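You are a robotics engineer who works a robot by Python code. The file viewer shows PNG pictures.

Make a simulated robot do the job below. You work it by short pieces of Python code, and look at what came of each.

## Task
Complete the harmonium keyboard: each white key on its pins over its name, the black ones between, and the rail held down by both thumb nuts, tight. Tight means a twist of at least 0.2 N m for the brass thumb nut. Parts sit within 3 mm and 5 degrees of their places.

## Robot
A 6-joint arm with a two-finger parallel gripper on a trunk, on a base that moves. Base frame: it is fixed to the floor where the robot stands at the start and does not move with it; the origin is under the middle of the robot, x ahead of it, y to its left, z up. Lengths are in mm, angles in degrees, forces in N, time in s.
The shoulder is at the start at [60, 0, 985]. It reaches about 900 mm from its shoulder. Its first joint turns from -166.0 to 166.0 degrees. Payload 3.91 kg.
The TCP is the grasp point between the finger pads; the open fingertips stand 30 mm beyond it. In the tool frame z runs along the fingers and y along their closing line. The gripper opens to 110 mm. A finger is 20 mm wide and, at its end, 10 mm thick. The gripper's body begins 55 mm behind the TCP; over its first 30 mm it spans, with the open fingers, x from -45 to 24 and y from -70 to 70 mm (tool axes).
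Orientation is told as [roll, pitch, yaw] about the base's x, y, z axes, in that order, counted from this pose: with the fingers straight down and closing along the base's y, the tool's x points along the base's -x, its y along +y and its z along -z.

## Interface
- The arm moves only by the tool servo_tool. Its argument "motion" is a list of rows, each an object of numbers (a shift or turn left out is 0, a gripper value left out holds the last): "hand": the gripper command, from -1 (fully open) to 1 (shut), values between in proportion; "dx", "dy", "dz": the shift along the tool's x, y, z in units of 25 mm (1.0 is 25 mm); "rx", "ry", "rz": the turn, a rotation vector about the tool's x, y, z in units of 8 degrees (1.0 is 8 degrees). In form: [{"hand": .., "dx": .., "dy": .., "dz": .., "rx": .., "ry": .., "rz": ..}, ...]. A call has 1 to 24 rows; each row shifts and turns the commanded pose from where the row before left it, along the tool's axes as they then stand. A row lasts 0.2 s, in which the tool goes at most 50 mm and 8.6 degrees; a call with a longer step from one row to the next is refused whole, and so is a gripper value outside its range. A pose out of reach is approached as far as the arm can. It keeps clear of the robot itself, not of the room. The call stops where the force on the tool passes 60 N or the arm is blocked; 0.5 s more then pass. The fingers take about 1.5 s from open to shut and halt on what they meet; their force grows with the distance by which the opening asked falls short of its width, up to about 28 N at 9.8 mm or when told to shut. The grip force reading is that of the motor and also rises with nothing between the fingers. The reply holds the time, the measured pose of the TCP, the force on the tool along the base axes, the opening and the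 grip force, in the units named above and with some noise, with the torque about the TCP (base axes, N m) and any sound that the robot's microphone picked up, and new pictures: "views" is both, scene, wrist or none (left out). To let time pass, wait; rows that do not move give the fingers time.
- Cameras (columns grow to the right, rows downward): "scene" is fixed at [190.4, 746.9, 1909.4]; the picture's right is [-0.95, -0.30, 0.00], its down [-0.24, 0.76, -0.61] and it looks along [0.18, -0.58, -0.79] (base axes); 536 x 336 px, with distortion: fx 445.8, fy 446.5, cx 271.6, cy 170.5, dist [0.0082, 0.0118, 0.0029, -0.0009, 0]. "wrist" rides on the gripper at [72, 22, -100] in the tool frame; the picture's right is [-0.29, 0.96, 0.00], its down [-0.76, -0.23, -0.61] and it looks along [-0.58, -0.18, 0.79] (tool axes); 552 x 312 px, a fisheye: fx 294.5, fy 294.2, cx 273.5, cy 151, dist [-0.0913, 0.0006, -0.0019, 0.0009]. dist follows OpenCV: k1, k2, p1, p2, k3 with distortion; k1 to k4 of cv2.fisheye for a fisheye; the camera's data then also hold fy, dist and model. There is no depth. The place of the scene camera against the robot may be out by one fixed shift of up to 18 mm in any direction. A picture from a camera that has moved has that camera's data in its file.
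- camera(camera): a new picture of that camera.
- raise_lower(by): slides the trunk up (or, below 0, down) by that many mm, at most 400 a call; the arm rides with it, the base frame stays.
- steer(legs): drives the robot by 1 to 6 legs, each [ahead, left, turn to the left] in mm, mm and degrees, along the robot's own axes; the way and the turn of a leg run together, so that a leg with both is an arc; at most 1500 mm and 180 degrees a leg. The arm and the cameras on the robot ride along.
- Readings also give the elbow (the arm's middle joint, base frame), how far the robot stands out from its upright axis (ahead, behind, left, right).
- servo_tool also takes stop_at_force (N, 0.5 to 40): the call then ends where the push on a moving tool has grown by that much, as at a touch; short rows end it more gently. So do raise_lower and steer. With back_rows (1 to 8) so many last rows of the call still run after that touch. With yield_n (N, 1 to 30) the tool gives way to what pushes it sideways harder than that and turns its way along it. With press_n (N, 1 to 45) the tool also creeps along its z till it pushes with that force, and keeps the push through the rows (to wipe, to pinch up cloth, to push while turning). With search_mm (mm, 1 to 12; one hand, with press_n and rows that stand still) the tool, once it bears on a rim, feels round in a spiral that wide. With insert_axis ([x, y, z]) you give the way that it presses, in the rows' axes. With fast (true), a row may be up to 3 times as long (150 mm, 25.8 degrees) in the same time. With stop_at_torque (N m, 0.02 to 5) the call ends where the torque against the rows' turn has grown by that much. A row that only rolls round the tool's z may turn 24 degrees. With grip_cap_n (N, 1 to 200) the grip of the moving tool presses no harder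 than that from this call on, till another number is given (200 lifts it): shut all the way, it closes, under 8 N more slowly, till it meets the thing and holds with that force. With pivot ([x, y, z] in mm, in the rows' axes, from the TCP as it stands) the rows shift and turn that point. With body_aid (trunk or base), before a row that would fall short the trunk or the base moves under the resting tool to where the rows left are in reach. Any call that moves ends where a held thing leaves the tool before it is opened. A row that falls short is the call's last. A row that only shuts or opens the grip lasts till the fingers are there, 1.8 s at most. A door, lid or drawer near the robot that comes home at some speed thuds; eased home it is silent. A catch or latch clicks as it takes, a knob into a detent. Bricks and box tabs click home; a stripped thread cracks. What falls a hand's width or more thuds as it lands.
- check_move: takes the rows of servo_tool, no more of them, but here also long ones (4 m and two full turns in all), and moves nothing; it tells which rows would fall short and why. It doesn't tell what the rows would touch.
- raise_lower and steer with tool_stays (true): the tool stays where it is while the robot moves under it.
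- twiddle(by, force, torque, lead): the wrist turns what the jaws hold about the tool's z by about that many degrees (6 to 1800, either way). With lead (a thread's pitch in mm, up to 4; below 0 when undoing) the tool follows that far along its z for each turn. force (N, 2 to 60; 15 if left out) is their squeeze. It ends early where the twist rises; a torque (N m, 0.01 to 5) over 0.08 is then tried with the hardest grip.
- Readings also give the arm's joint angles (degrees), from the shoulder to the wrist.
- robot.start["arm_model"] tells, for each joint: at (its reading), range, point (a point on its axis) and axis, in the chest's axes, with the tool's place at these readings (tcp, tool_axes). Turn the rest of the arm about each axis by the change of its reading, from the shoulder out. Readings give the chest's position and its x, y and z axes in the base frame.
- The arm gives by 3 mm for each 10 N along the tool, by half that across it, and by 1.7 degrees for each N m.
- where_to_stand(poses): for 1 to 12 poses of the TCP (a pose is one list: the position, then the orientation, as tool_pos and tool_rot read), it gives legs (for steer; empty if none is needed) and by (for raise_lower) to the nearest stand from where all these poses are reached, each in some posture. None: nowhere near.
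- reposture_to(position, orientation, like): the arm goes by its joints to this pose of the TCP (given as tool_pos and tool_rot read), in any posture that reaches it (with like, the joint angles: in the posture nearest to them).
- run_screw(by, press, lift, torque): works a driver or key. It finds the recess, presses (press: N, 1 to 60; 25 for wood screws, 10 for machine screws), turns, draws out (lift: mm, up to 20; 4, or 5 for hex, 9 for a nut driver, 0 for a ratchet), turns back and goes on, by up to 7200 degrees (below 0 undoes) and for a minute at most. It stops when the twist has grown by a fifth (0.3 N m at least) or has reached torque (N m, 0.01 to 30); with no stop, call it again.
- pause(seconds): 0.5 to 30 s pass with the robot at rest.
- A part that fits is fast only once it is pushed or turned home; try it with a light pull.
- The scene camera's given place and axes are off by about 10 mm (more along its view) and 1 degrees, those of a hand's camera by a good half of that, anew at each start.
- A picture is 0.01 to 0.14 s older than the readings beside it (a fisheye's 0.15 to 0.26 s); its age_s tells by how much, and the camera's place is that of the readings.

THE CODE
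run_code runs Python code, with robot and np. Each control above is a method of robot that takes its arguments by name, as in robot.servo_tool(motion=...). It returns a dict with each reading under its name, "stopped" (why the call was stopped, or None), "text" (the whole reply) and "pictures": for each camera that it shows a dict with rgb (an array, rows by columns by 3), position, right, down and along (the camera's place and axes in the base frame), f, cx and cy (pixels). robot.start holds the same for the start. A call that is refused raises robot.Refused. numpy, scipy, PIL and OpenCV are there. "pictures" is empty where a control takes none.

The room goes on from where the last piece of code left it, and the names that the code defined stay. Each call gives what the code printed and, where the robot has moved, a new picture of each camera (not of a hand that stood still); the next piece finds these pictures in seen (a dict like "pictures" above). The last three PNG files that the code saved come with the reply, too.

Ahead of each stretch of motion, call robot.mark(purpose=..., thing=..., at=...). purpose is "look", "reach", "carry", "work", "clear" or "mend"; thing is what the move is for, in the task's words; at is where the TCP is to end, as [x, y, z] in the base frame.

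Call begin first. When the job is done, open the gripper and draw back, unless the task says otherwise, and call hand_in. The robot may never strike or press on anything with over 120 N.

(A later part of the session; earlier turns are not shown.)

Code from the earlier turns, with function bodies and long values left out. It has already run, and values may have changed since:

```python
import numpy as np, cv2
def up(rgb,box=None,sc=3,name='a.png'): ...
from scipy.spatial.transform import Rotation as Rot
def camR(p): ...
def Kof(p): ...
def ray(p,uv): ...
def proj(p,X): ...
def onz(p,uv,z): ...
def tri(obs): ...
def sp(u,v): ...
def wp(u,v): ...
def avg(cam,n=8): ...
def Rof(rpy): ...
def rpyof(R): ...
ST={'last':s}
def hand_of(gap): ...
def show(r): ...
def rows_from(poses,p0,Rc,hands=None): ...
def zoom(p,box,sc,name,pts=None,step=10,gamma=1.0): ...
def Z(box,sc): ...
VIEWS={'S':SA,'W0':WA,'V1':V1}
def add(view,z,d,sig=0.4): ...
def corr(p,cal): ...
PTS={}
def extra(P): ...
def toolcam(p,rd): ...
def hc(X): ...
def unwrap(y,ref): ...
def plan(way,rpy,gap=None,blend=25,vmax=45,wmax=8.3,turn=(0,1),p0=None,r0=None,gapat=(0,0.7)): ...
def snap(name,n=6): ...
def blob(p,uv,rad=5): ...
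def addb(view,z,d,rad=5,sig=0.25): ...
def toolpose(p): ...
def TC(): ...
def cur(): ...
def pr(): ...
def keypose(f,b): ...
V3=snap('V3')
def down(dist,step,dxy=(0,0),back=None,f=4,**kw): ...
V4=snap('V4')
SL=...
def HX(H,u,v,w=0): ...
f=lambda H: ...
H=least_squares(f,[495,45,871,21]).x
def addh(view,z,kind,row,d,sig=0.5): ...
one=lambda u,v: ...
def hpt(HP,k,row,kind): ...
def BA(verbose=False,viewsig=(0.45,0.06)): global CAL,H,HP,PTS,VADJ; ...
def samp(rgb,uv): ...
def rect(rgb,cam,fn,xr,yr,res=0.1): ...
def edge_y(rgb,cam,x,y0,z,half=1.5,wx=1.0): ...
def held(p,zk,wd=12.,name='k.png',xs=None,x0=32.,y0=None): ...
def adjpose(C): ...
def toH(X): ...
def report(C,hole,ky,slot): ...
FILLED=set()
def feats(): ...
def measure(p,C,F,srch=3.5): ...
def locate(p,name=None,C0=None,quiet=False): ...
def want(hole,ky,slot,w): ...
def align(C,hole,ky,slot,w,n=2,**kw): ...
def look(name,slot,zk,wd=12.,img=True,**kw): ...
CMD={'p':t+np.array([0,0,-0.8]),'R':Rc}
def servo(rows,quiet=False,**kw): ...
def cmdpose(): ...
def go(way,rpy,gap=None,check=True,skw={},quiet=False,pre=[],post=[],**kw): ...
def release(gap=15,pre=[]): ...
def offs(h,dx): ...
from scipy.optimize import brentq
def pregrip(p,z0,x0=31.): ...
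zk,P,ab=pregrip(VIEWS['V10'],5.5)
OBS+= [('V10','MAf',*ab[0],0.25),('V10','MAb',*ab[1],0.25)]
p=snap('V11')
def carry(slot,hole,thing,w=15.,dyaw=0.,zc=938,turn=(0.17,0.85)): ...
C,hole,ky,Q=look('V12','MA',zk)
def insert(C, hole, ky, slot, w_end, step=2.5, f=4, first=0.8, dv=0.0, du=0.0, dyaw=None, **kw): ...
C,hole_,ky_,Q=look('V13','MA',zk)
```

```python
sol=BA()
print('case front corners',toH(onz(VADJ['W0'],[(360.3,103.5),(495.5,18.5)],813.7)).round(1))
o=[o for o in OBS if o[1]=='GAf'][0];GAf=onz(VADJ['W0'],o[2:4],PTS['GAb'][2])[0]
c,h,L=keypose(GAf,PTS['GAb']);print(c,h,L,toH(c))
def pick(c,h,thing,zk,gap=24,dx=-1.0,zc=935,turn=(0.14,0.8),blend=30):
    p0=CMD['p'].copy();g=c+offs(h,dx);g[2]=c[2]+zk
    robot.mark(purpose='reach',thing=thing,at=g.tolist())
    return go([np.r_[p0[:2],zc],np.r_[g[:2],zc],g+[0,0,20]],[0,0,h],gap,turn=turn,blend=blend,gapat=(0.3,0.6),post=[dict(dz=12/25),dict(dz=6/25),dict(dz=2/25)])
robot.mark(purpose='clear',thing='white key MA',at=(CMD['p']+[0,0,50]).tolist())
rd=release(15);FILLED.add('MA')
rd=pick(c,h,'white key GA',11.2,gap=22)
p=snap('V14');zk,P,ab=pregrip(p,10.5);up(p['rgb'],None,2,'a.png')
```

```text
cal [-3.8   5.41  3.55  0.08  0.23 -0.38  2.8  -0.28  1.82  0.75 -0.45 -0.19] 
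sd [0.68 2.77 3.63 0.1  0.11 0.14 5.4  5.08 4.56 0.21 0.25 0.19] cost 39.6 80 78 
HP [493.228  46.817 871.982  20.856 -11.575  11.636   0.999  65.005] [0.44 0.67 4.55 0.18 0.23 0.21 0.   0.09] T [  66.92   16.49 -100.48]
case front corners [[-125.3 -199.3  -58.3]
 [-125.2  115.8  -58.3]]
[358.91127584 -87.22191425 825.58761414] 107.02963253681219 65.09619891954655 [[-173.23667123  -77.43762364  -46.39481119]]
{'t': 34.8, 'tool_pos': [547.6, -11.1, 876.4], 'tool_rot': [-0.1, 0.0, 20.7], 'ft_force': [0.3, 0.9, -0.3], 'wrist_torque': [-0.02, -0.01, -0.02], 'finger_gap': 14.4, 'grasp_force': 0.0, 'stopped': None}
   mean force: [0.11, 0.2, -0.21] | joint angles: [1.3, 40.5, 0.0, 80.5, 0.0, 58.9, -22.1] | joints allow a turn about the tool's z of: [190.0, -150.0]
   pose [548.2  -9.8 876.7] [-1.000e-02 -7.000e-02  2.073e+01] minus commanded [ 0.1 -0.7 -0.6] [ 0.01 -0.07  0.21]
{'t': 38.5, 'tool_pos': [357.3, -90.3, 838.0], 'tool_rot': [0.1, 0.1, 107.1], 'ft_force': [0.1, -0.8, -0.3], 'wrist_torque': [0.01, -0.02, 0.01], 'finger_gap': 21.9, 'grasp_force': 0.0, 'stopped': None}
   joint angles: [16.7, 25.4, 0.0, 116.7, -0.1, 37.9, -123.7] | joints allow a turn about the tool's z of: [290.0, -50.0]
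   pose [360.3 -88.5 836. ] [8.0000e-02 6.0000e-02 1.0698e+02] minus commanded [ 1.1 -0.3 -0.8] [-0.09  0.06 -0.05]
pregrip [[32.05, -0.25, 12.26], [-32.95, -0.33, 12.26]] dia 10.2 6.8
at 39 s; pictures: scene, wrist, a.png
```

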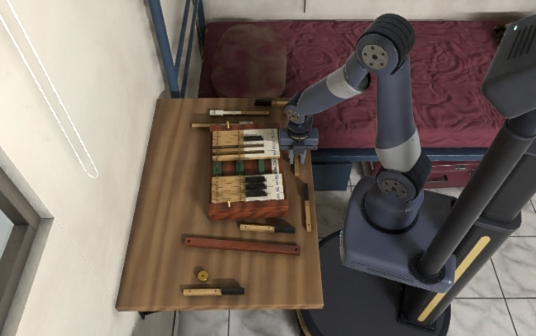

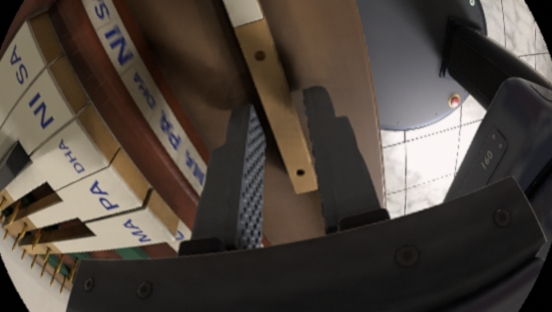

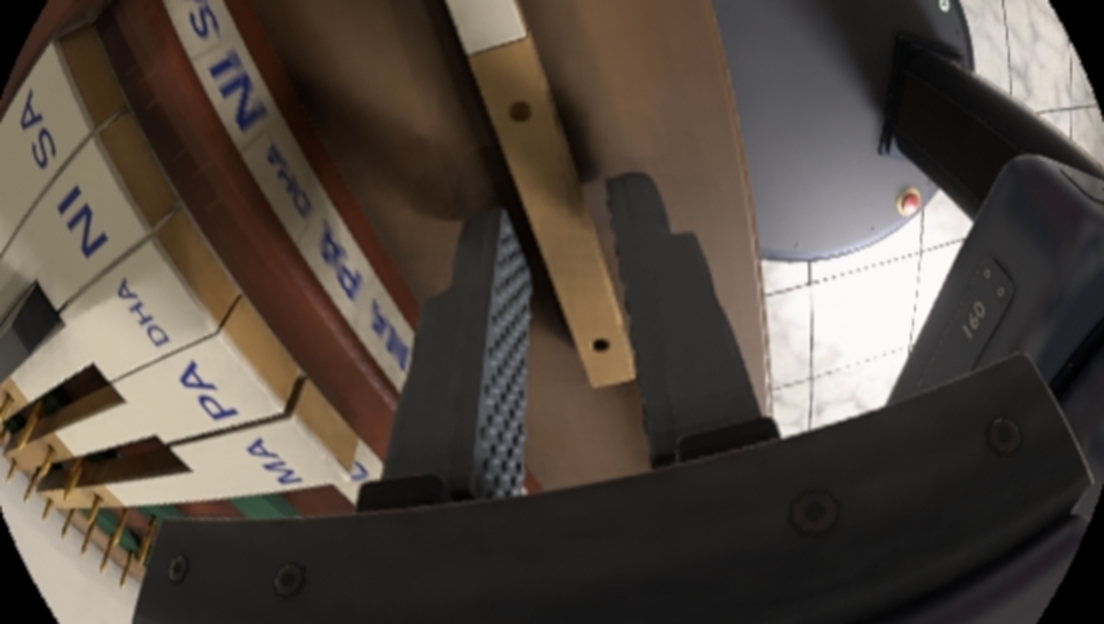

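```python
OBS+= [('V14','GAf',*ab[0],0.25),('V14','GAb',*ab[1],0.25)]
TIP=pregrip(V4,4.3,30.5)[0]+12;print('tips at',TIP)
rd=servo([dict(dz=1.6/25)],quiet=True)
p=snap('V15');zk,P,ab=pregrip(p,10.5)
assert 4.5<TIP-zk<7.5
rd=servo([dict(hand=1.0)]);ST['gap']=0
p=snap('V16');hole,ky=held(p,zk,12.6,name='c.png')
rd=carry('GA',hole+[0.3,0.3,0],'white key GA',dyaw=-0.45)
C,hole,ky,Q=look('V17','GA',zk,12.6)
```

```text
pregrip [[30.37, 0.64, 4.08], [-34.63, 0.56, 4.08]] dia 11.0 6.8
tips at 16.07551365749115
pregrip [[31.46, -0.08, 9.5], [-33.54, -0.06, 9.5]] dia 10.3 6.7
{'t': 40.4, 'tool_pos': [361.0, -90.0, 835.2], 'tool_rot': [0.1, 0.1, 107.0], 'ft_force': [-0.3, -0.8, -0.1], 'wrist_torque': [-0.02, 0.01, 0.01], 'finger_gap': 11.1, 'grasp_force': 27.7, 'stopped': None}
   mean force: [-0.02, 0.08, -0.1] | joint angles: [16.7, 25.9, 0.0, 116.6, -0.2, 37.4, -123.6] | joints allow a turn about the tool's z of: [290.0, -50.0]
   pose [360.6 -88.4 834.5] [1.5000e-01 1.0000e-01 1.0703e+02] minus commanded [ 1.3 -0.2 -0.7] [-0.14  0.11  0.  ]
hole [31.2   0.16  9.5 ] dia 10.7 yaw in tool 0.16 halfwidth 6.04 res [ 0.08  0.09  0.04 -0.01 -0.1  -0.   -0.16 -0.06 -0.09  0.07  0.04  0.1 ] [229. 214. 138. 108.  85.  86.  72. 130. 120.  69.  60.  47.]
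{'t': 43.9, 'tool_pos': [544.7, 1.3, 908.5], 'tool_rot': [0.2, -0.1, 20.6], 'ft_force': [-0.4, -0.7, -1.4], 'wrist_torque': [-0.02, 0.01, -0.01], 'finger_gap': 11.1, 'grasp_force': 27.6, 'stopped': None}
   joint angles: [0.1, 37.4, 0.0, 79.4, 0.3, 63.2, -20.8] | joints allow a turn about the tool's z of: [190.0, -150.0]
   pose [545.4   2.  909.3] [ 0.3  -0.07 20.59] minus commanded [1.3 0.1 0.8] [0.3  0.04 0.19]
hole [31.64  0.57  9.5 ] dia 10.2 yaw in tool 0.35 halfwidth 6.1 res [ 0.12 -0.01 -0.03 -0.27  0.18 -0.71 -0.59  0.09 -0.05 -0.02 -0.01  1.65] [107. 143.  65.  75.  28.  22.  31.  51.  63.  46.  37.  81.]
locate: shift [-0.42 -0.42 -0.06] [0.   0.01 0.05] {'pin': (25, 0.22), 'seam': (49, 0.04), 'wb': (7, 0.28), 'tail': (5, 0.26)}
tool [544.95   1.52 909.22] [ 0.26 -0.06 20.63] 
underside offsets (u,v,w) front [ 0.59 -0.56 15.7 ] back [ 0.58 -1.21 15.77] head [ 0.59  0.65 15.58]
at 44 s; pictures: scene, wrist, c.png, b.png, a.png
```

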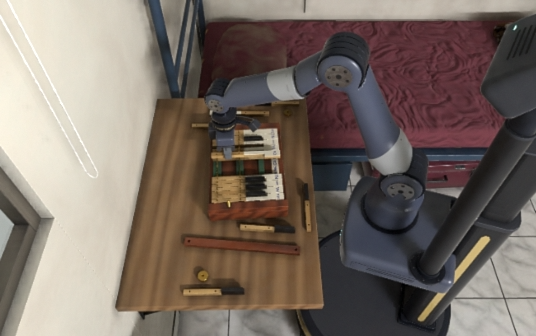

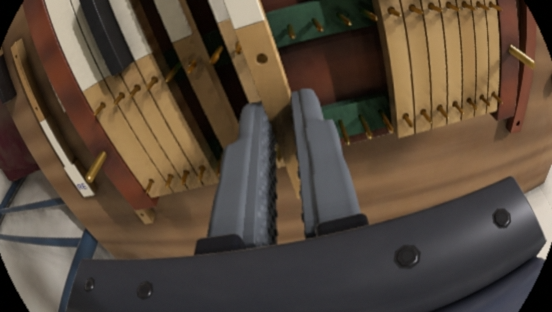

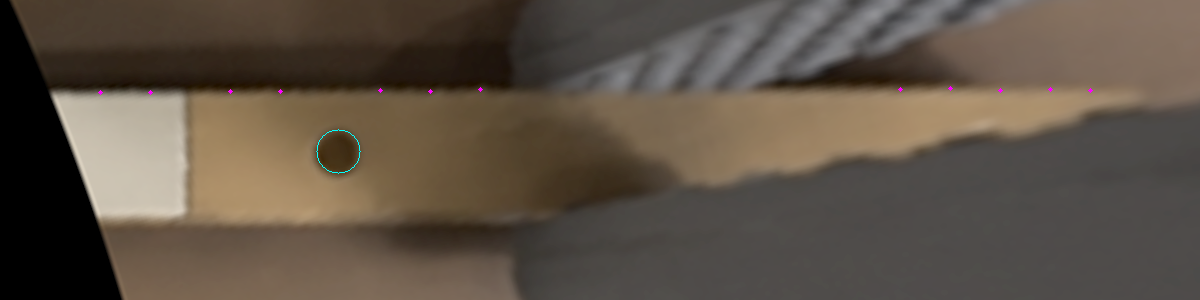

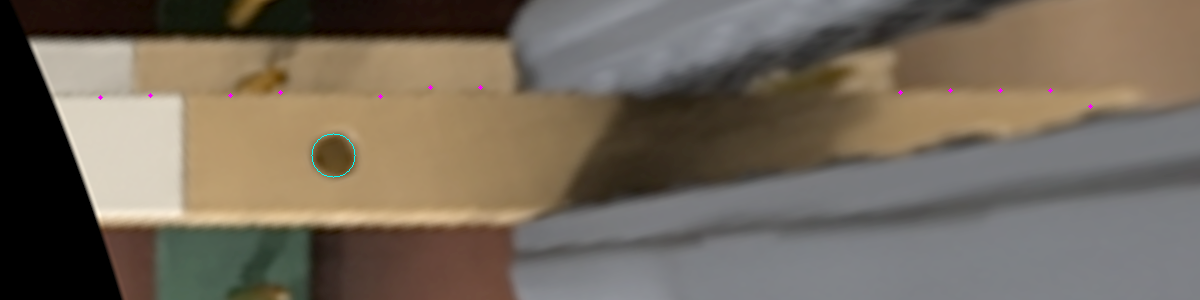

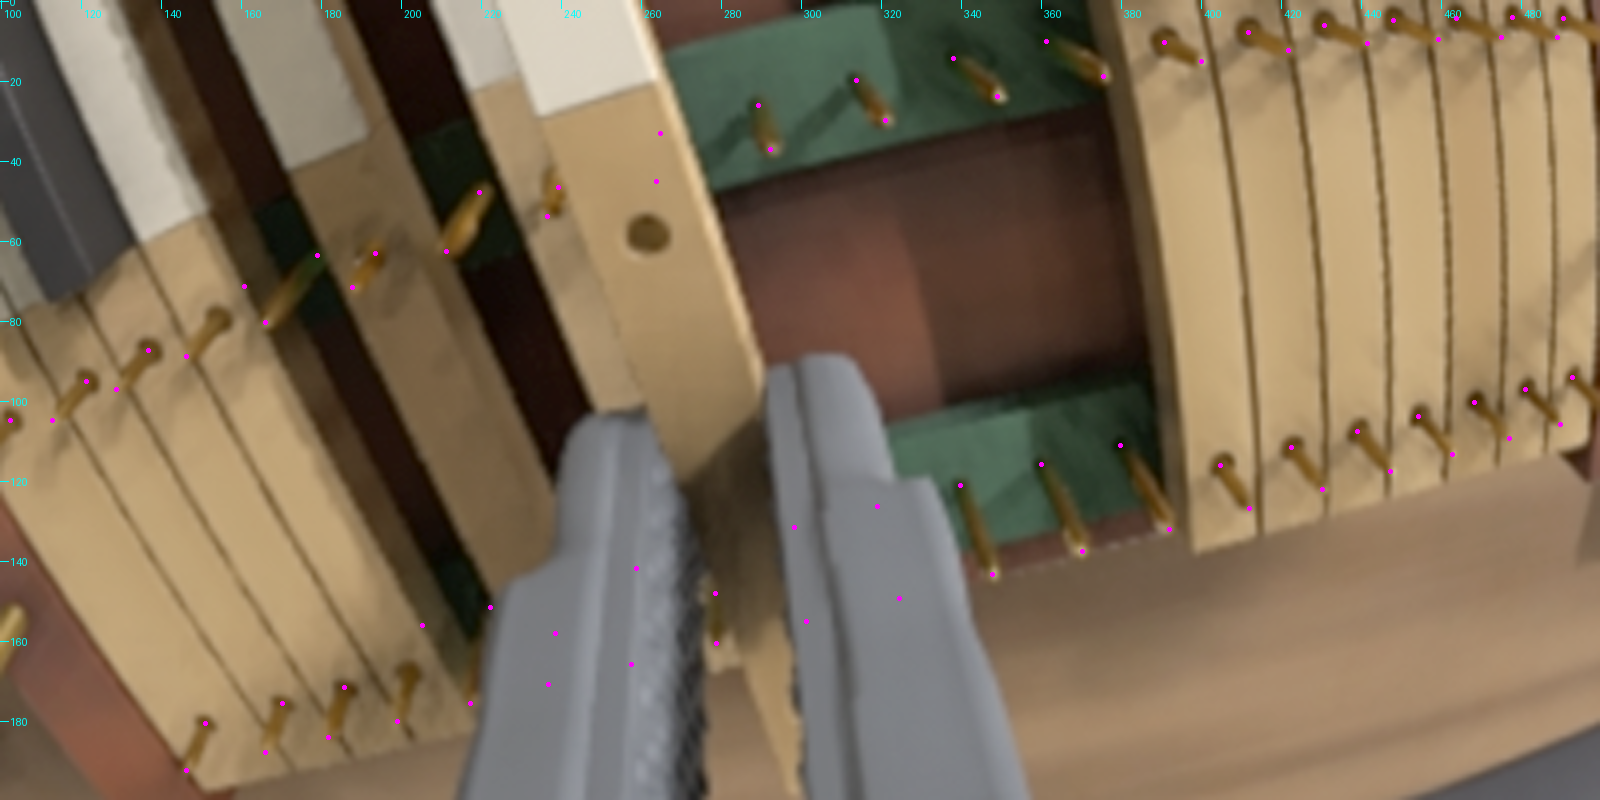

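```python
rd=insert(C,hole,0.28,'GA',-(12-(TIP-zk))+0.6,dv=0.3,step=3)
C,hole_,ky_,Q=look('V18','GA',zk,12.6)
report(C,hole,0.28,'GA');
```

```text
{'t': 45.8, 'tool_pos': [541.9, 1.7, 889.2], 'tool_rot': [0.2, -0.1, 20.6], 'ft_force': [-0.3, -0.1, 0.9], 'wrist_torque': [-0.01, -0.02, 0.03], 'finger_gap': 11.1, 'grasp_force': 28.0, 'stopped': None}
   joint angles: [-0.1, 39.0, 0.0, 80.9, 0.2, 60.2, -20.7] | joints allow a turn about the tool's z of: [190.0, -150.0]
   pose [543.9   1.6 888.7] [2.100e-01 1.000e-02 2.059e+01] minus commanded [ 0.8 -1.2  0.8] [0.19 0.08 0.18]
hole [31.54  0.25  9.5 ] dia 10.9 yaw in tool 0.23 halfwidth 6.06 res [ 0.03  0.08 -0.02 -0.02 -0.03 -0.04 -0.02 -0.02 -0.09 -0.04  0.1   0.07] [258. 255. 166. 166. 130. 154. 141. 106. 111.  86.  72.  59.]
locate: shift [-0.17  0.74  0.64] [ 0.01 -0.05  0.06] {'pin': (26, 0.19), 'seam': (49, 0.04), 'wb': (7, 0.38), 'tail': (5, 0.3)}
tool [543.73   2.41 889.36] [ 0.21 -0.   20.67] 
underside offsets (u,v,w) front [-0.16  0.36 -4.12] back [-0.16 -0.12 -4.12] head [-0.15  1.24 -4.12]
tool [543.73   2.41 889.36] [ 0.21 -0.   20.67] 
underside offsets (u,v,w) front [-0.25  0.68 -4.12] back [-0.25  0.14 -4.12] head [-0.25  1.66 -4.12]
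at 46 s; pictures: scene, wrist, b.png, a.png
```

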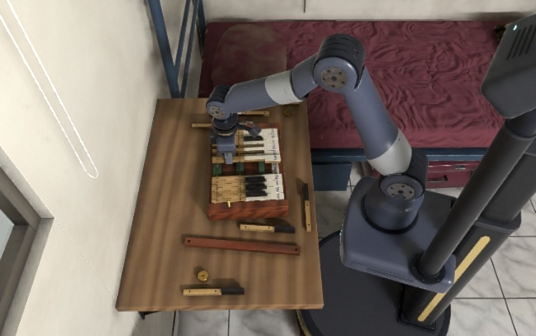

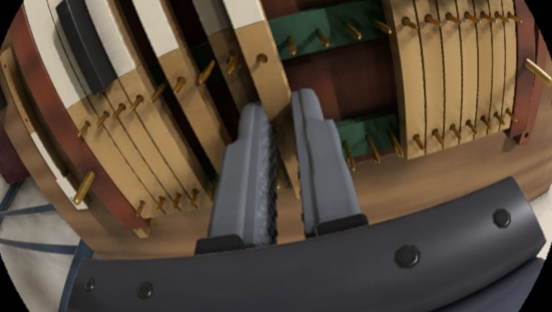

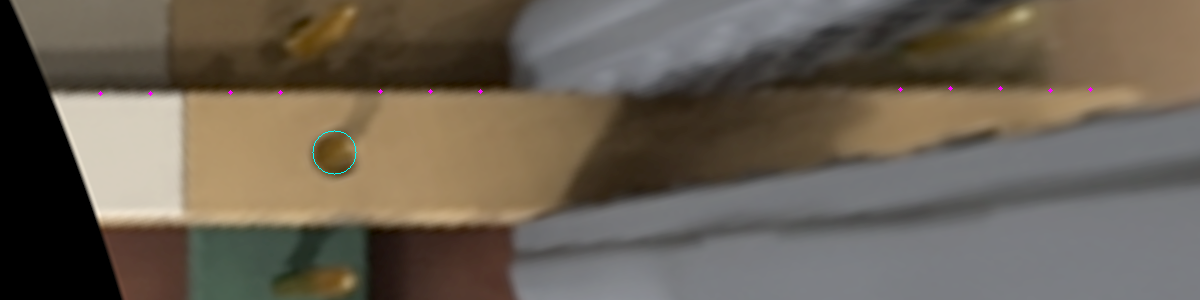

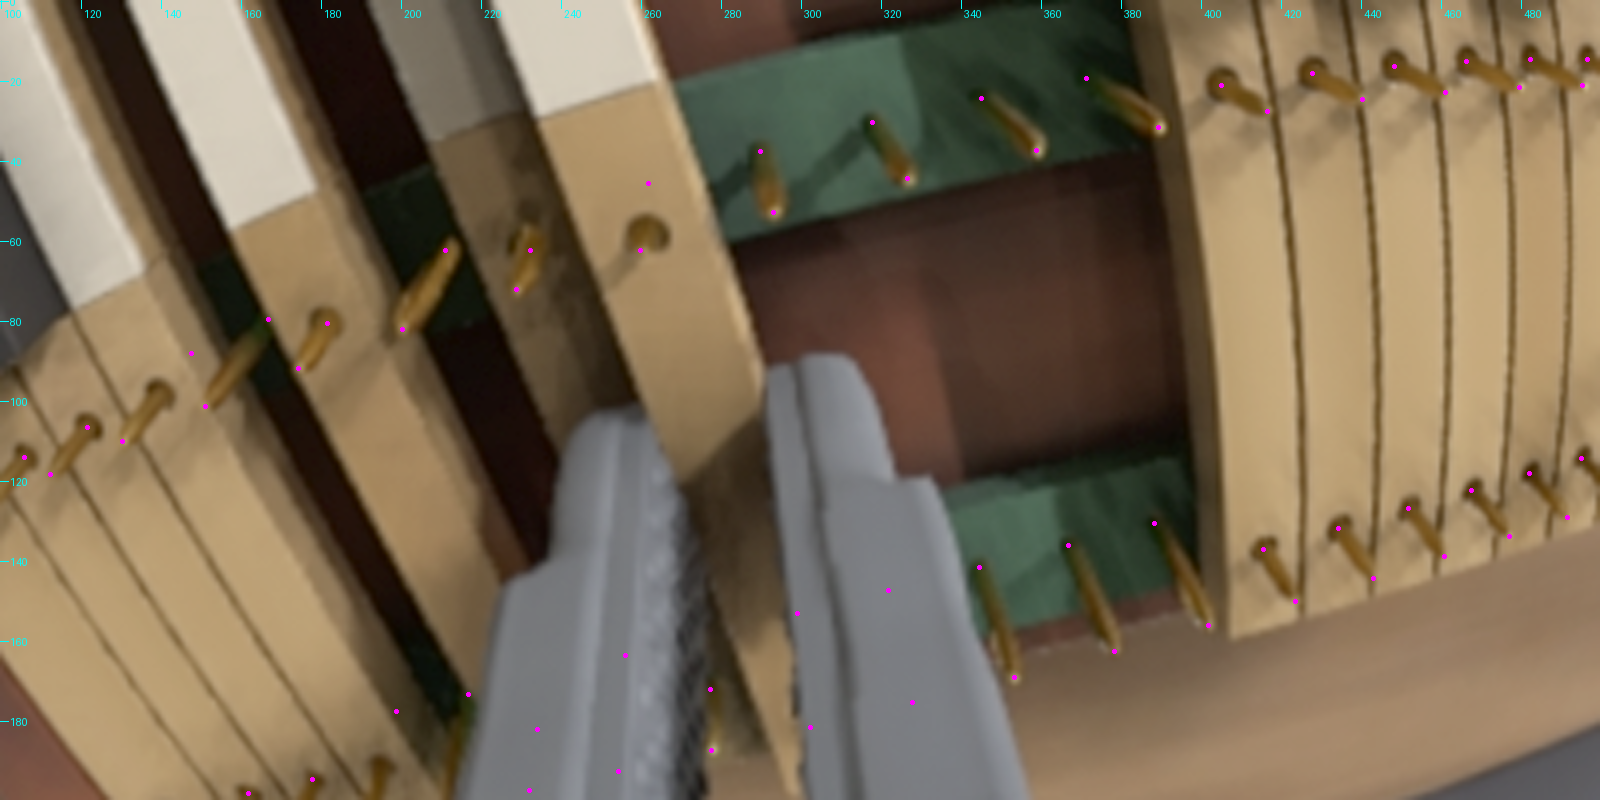

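```python
rd=servo([dict(rz=-1.05/8,dz=0.6/25),dict()],quiet=True)
C,hole_,ky_,Q=look('V19','GA',zk,12.6,img=False)
robot.mark(purpose='clear',thing='white key GA',at=(CMD['p']+[0,0,45]).tolist())
rd=release(16);FILLED.add('GA')
p=snap('V20');C,M,rs=locate(p,'a.png');VADJ['V20']=C
```

```text
hole [31.39  0.22  9.5 ] dia 10.9 yaw in tool 0.22 halfwidth 6.02 res [ 0.05  0.07 -0.02 -0.02 -0.04 -0.03 -0.03 -0.04 -0.15  0.01  0.04  0.15] [263. 257. 160. 156.  94. 150. 138. 107. 109.  78.  87.  68.]
locate: shift [-0.26  0.58 -0.93] [-0.    0.2  -0.13] {'pin': (26, 0.16), 'seam': (49, 0.05), 'wb': (7, 0.12), 'tail': (5, 0.36)}
tool [543.55   1.99 887.65] [2.300e-01 2.000e-02 2.127e+01] 
underside offsets (u,v,w) front [-0.33 -0.32 -5.82] back [-0.33 -0.11 -5.85] head [-0.33 -0.72 -5.78]
{'t': 46.8, 'tool_pos': [542.0, 2.0, 889.2], 'tool_rot': [0.1, 0.2, 21.6], 'ft_force': [-1.4, 1.2, 4.4], 'wrist_torque': [-0.04, 0.0, -0.01], 'finger_gap': 15.5, 'grasp_force': 0.0, 'stopped': None}
   mean force: [-1.46, 1.04, 3.47] | joint angles: [-0.1, 39.1, 0.0, 80.8, 0.2, 60.2, -21.5] | joints allow a turn about the tool's z of: [190.0, -150.0]
   pose [542.6   3.  886.9] [ 0.26  0.11 21.63] minus commanded [-0.5  0.3 -0.5] [0.2  0.2  0.17]
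locate: shift [ 1.   -0.35  0.69] [0.04 0.04 0.05] {'pin': (26, 0.15), 'seam': (49, 0.06), 'wb': (7, 0.28), 'tail': (5, 0.35)}
at 47 s; pictures: scene, wrist, b.png, a.png
```

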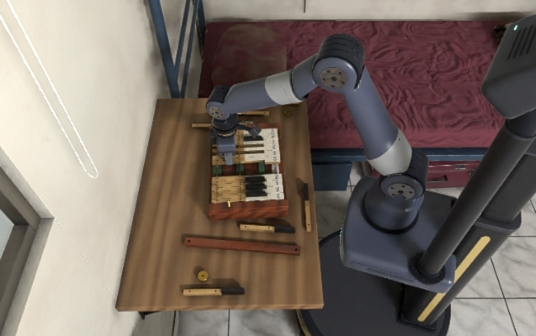

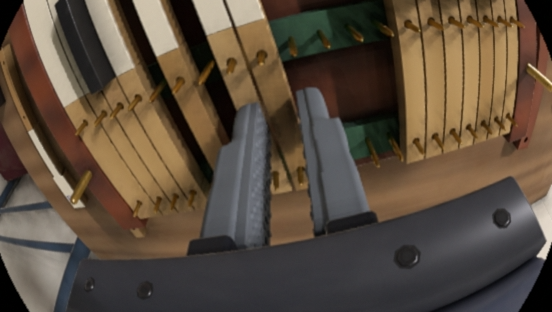

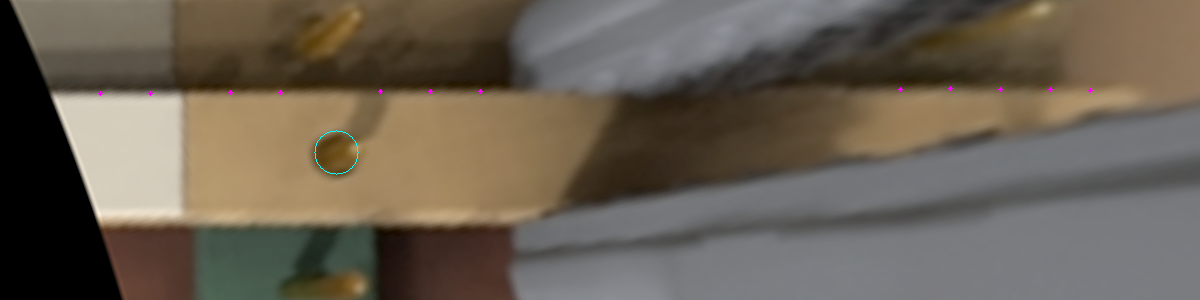

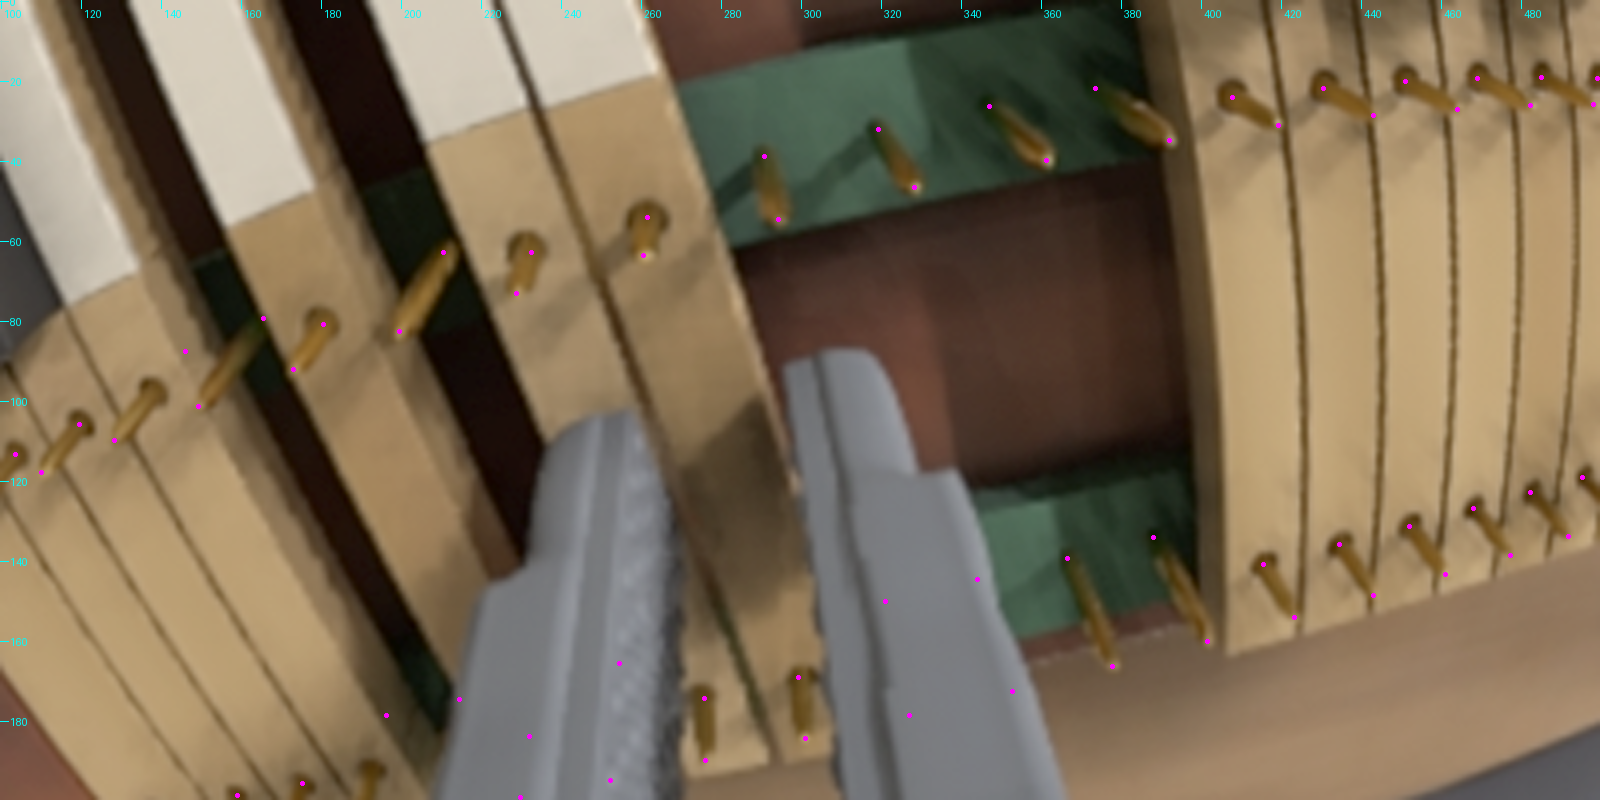

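```python
c,h,L=keypose(PTS['SAf'],PTS['SAb']);print(c,h,L,toH(c))
rd=pick(c,h,'white key SA',10.4,gap=22)
p=snap('V21');zk,P,ab=pregrip(p,10.5);up(p['rgb'],None,2,'a.png');print(TIP-zk)
```

```text
[ 680.06546873 -145.43590702  825.5421051 ] 17.70506031972747 65.00821453323674 [[ 106.14998254 -246.174052    -46.44032022]]
{'t': 50.0, 'tool_pos': [677.4, -147.0, 836.8], 'tool_rot': [-0.1, 0.1, 18.0], 'ft_force': [-0.1, -0.1, 0.6], 'wrist_torque': [0.02, -0.01, 0.0], 'finger_gap': 22.2, 'grasp_force': 0.0, 'stopped': None}
   joint angles: [13.4, 65.6, 0.0, 40.2, -0.1, 74.3, -31.3] | joints allow a turn about the tool's z of: [200.0, -140.0]
   pose [ 677.8 -145.1  836.2] [ 0.02  0.19 17.92] minus commanded [-1.3  0.6  0.2] [-0.03  0.19  0.21]
pregrip [[30.63, 1.58, 9.38], [-34.37, 1.68, 9.38]] dia 10.4 6.0
6.693312914188024
at 50 s; pictures: scene, wrist, a.png
```

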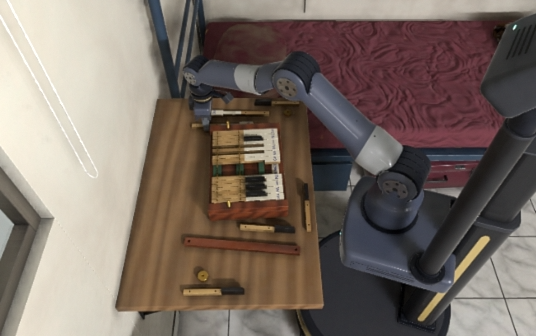

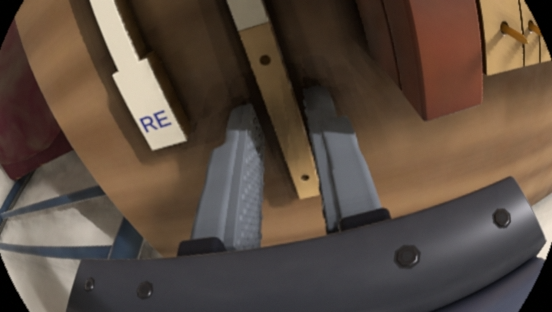

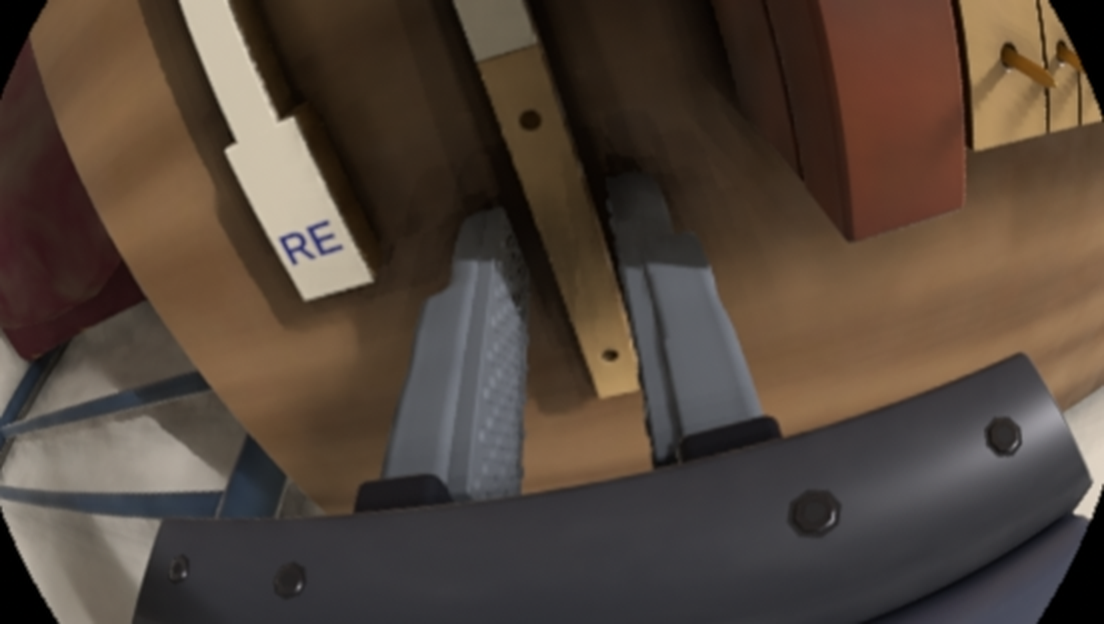

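```python
OBS+= [('V21','SAf',*ab[0],0.25),('V21','SAb',*ab[1],0.25)]
rd=servo([dict(hand=1.0,dy=1.1/25)]);ST['gap']=0
p=snap('V22');hole,ky=held(p,zk,12.6,name='c.png',x0=30.6)
rd=carry('SA',hole+[0.3,0.3,0],'white key SA',dyaw=0.6)
C,hole,ky,Q=look('V23','SA',zk,12.6,x0=30.6)
```

```text
{'t': 50.7, 'tool_pos': [678.2, -145.1, 835.8], 'tool_rot': [-0.1, 0.2, 18.0], 'ft_force': [-0.6, -0.6, -0.4], 'wrist_torque': [0.02, 0.04, -0.01], 'finger_gap': 11.0, 'grasp_force': 27.9, 'stopped': None}
   joint angles: [13.2, 65.7, 0.0, 40.0, -0.2, 74.4, -31.1] | joints allow a turn about the tool's z of: [200.0, -140.0]
   pose [ 679.8 -145.1  835.5] [-0.07  0.35 18.  ] minus commanded [ 1.  -0.4 -0.5] [-0.17  0.31  0.3 ]
hole [31.03  0.46  9.38] dia 10.5 yaw in tool 0.25 halfwidth 6.2 res [-0.02  0.03 -0.01  0.05 -0.   -0.02 -0.03 -0.06  0.04  0.    0.    0.02] [155. 149.  98. 100.  96.  84.  73.  86. 102. 121. 113. 115.]
{'t': 53.1, 'tool_pos': [523.8, 50.8, 910.4], 'tool_rot': [0.0, 0.2, 21.5], 'ft_force': [-0.1, 0.1, -0.5], 'wrist_torque': [0.0, -0.01, 0.0], 'finger_gap': 11.0, 'grasp_force': 28.0, 'stopped': None}
   joint angles: [-6.2, 34.9, 0.0, 83.2, -0.1, 62.0, -15.3] | joints allow a turn about the tool's z of: [180.0, -150.0]
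   pose [524.1  51.2 909.8] [ 0.03  0.18 21.48] minus commanded [-0.9 -0.2  1.4] [-0.04  0.17  0.02]
hole [31.22  0.66  9.38] dia 9.9 yaw in tool 0.21 halfwidth 6.3 res [ 0.05  0.03 -0.04  0.05 -0.04 -0.05 -0.01 -0.03  0.01 -0.01  0.06  1.64] [267. 261. 199. 178. 179. 161. 134.  89.  92.  69.  58. 109.]
locate: shift [0.82 0.2  0.28] [ 0.03 -0.03  0.08] {'pin': (25, 0.18), 'seam': (43, 0.04), 'wb': (10, 0.47), 'tail': (3, 0.27)}
tool [525.01  51.47 910.08] [-1.000e-02  1.600e-01  2.156e+01] 
underside offsets (u,v,w) front [ 0.08 -0.1  16.8 ] back [ 0.07  0.46 16.62] head [ 0.08 -1.15 17.13]
at 53 s; pictures: scene, wrist, c.png, b.png, a.png
```

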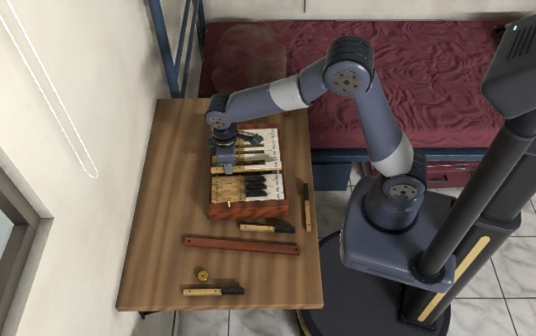

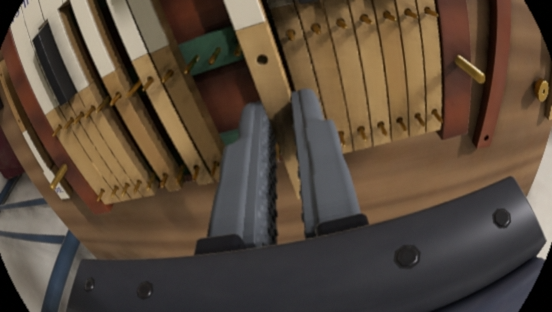

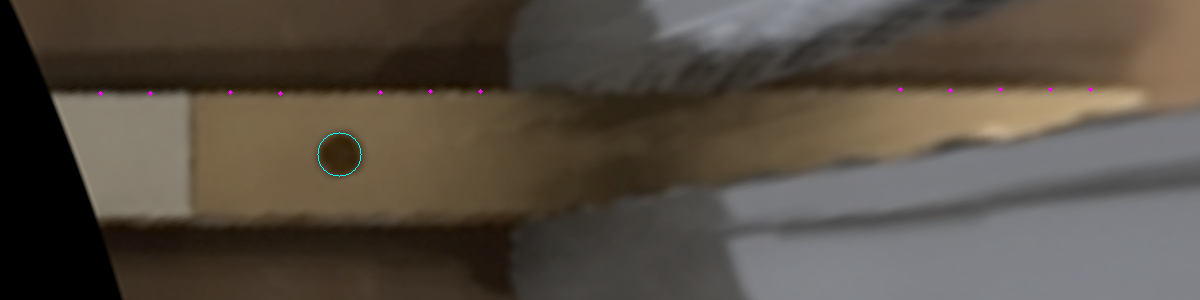

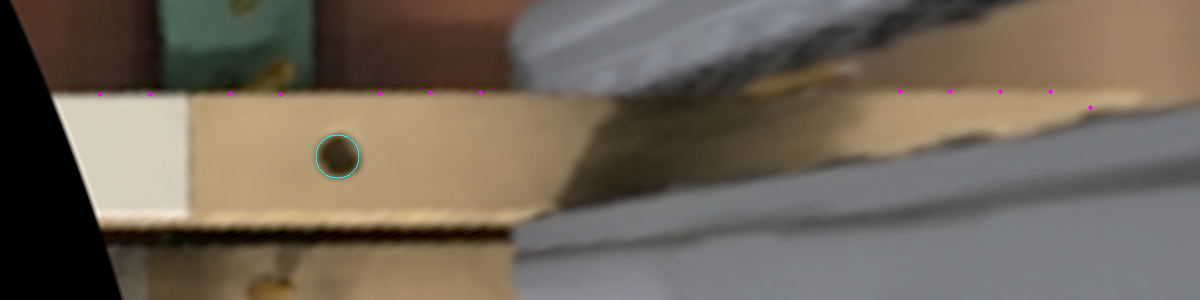

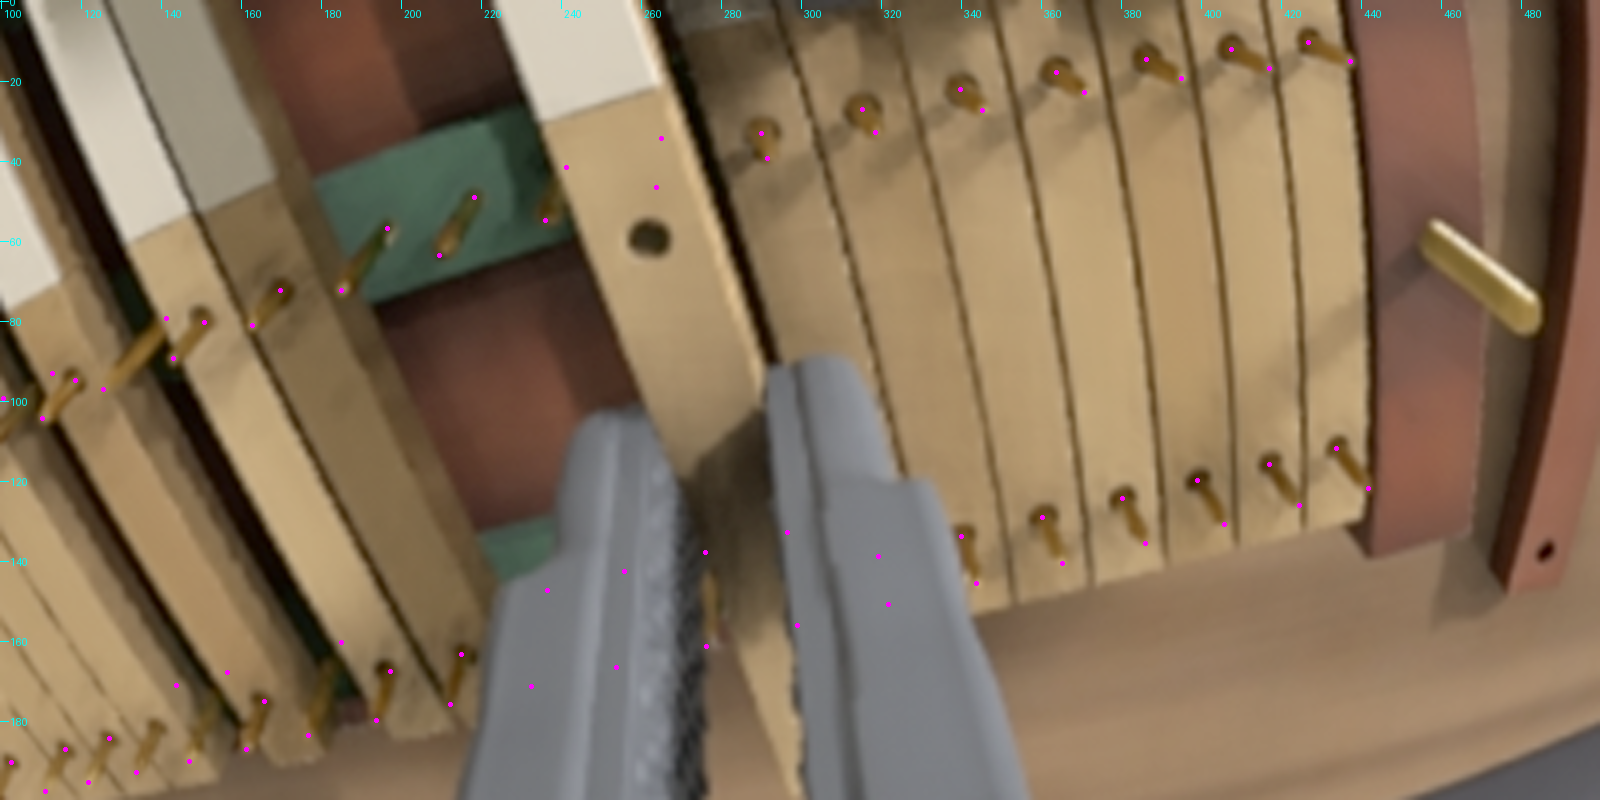

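```python
rd=insert(C,hole,0.2,'SA',-(12-(TIP-zk))+1.0,dv=-0.2,step=3)
C,hole_,ky_,Q=look('V24','SA',zk,12.6,x0=31)
report(C,hole,0.2,'SA');
```

```text
{'t': 55.2, 'tool_pos': [523.4, 49.8, 888.2], 'tool_rot': [0.0, 0.1, 21.5], 'ft_force': [-0.5, 2.9, 3.5], 'wrist_torque': [0.1, -0.01, -0.03], 'finger_gap': 11.0, 'grasp_force': 27.9, 'stopped': None}
   joint angles: [-6.1, 36.9, 0.0, 84.4, 0.0, 58.7, -15.4] | joints allow a turn about the tool's z of: [180.0, -150.0]
   pose [524.9  51.7 887.7] [ 0.09  0.03 21.51] minus commanded [-0.1  0.7  0.4] [0.07 0.06 0.05]
hole [31.11  0.09  9.38] dia 9.2 yaw in tool 0.27 halfwidth 5.77 res [ 0.05  0.08 -0.04 -0.02 -0.02 -0.01 -0.03 -0.13 -0.03 -0.05  0.14  0.07] [274. 275. 201. 205. 121. 175. 155. 137. 133.  72.  78.  95.]
locate: shift [-0.04 -0.52 -0.01] [0.   0.02 0.09] {'pin': (26, 0.36), 'seam': (41, 0.08), 'wb': (8, 0.36), 'tail': (3, 0.13)}
tool [524.91  51.17 887.71] [2.000e-02 5.000e-02 2.156e+01] 
underside offsets (u,v,w) front [ 0.02 -0.9  -5.62] back [ 0.02 -0.4  -5.68] head [ 0.03 -1.8  -5.52]
tool [524.91  51.17 887.71] [2.000e-02 5.000e-02 2.156e+01] 
underside offsets (u,v,w) front [-0.09 -0.33 -5.62] back [-0.1   0.24 -5.68] head [-0.09 -1.39 -5.52]
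at 55 s; pictures: scene, wrist, b.png, a.png
```

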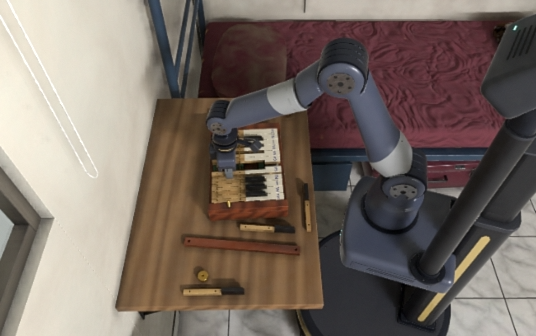

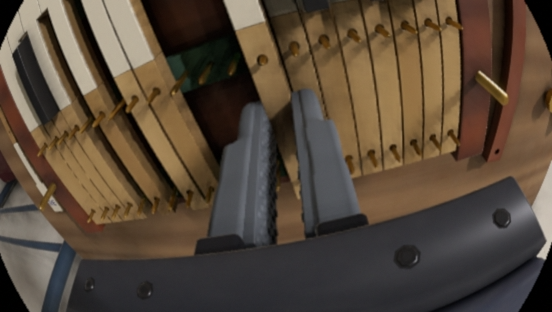

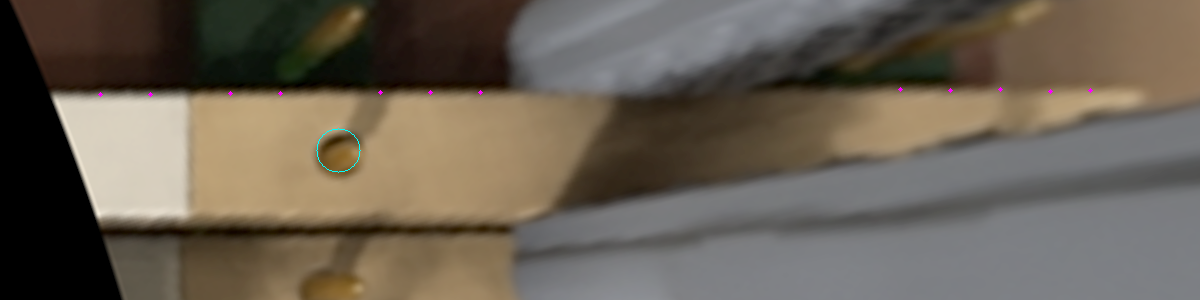

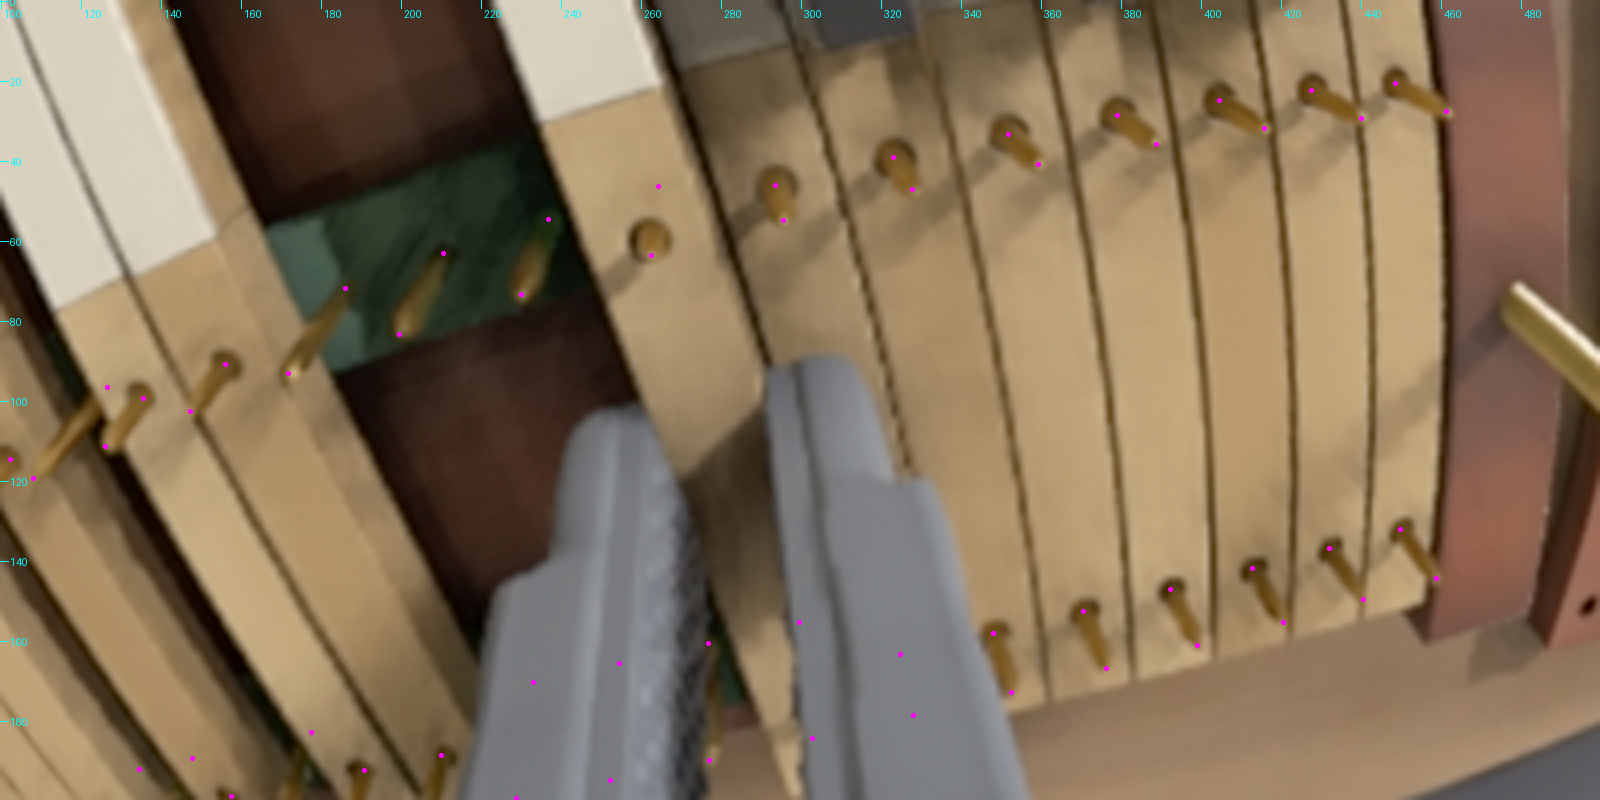

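```python
rd=servo([dict(rz=1.0/8,dz=-1.2/25,dy=0.3/25),dict()])
C,hole_,ky_,Q=look('V25','SA',zk,12.6,img=False,x0=31);report(C,hole,0.2,'SA')
robot.mark(purpose='clear',thing='white key SA',at=(CMD['p']+[0,0,45]).tolist())
rd=release(16);FILLED.add('SA')
p=snap('V26');C,M,rs=locate(p,'a.png');VADJ['V26']=C
```

```text
{'t': 55.8, 'tool_pos': [523.9, 50.0, 888.6], 'tool_rot': [0.1, 0.2, 20.6], 'ft_force': [-0.6, -0.5, 0.0], 'wrist_torque': [0.02, 0.01, -0.02], 'finger_gap': 11.0, 'grasp_force': 28.0, 'stopped': None}
   joint angles: [-6.2, 37.0, 0.0, 84.2, 0.0, 59.0, -14.4] | joints allow a turn about the tool's z of: [180.0, -150.0]
   pose [525.4  52.4 887.9] [ 0.19  0.22 20.64] minus commanded [ 0.4  1.1 -0.7] [0.1  0.27 0.19]
hole [31.16  0.26  9.38] dia 9.7 yaw in tool 0.27 halfwidth 5.94 res [ 0.06  0.07 -0.03 -0.01 -0.05 -0.03 -0.02 -0.12 -0.03 -0.01  0.08  0.09] [268. 266. 194. 197. 127. 172. 152. 136. 130.  77.  72.  85.]
locate: shift [-0.53 -1.26  0.01] [-0.   -0.02  0.33] {'pin': (26, 0.28), 'seam': (44, 0.11), 'wb': (7, 0.32), 'tail': (3, 0.44)}
tool [524.81  51.12 887.85] [2.000e-02 2.700e-01 2.092e+01] 
underside offsets (u,v,w) front [-0.22 -0.39 -5.36] back [-0.22 -0.63 -5.67] head [-0.22  0.05 -4.8 ]
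tool [524.81  51.12 887.85] [2.000e-02 2.700e-01 2.092e+01] 
underside offsets (u,v,w) front [-0.28  0.01 -5.36] back [-0.28 -0.15 -5.67] head [-0.28  0.3  -4.8 ]
{'t': 56.4, 'tool_pos': [525.7, 50.8, 889.0], 'tool_rot': [0.0, 0.3, 20.6], 'ft_force': [-0.2, -0.8, 0.6], 'wrist_torque': [-0.04, 0.03, -0.01], 'finger_gap': 16.1, 'grasp_force': 0.1, 'stopped': None}
   mean force: [-0.06, -0.21, -0.12] | joint angles: [-6.2, 37.0, 0.0, 84.2, 0.0, 59.1, -14.4] | joints allow a turn about the tool's z of: [180.0, -150.0]
   pose [525.2  52.7 888.3] [ 0.17  0.27 20.64] minus commanded [ 0.2  1.4 -0.2] [0.06 0.31 0.19]
locate: shift [-0.09 -1.1   0.07] [0.01 0.05 0.04] {'pin': (26, 0.3), 'seam': (43, 0.07), 'wb': (7, 0.3), 'tail': (3, 0.2)}
at 56 s; pictures: scene, wrist, b.png, a.png
```

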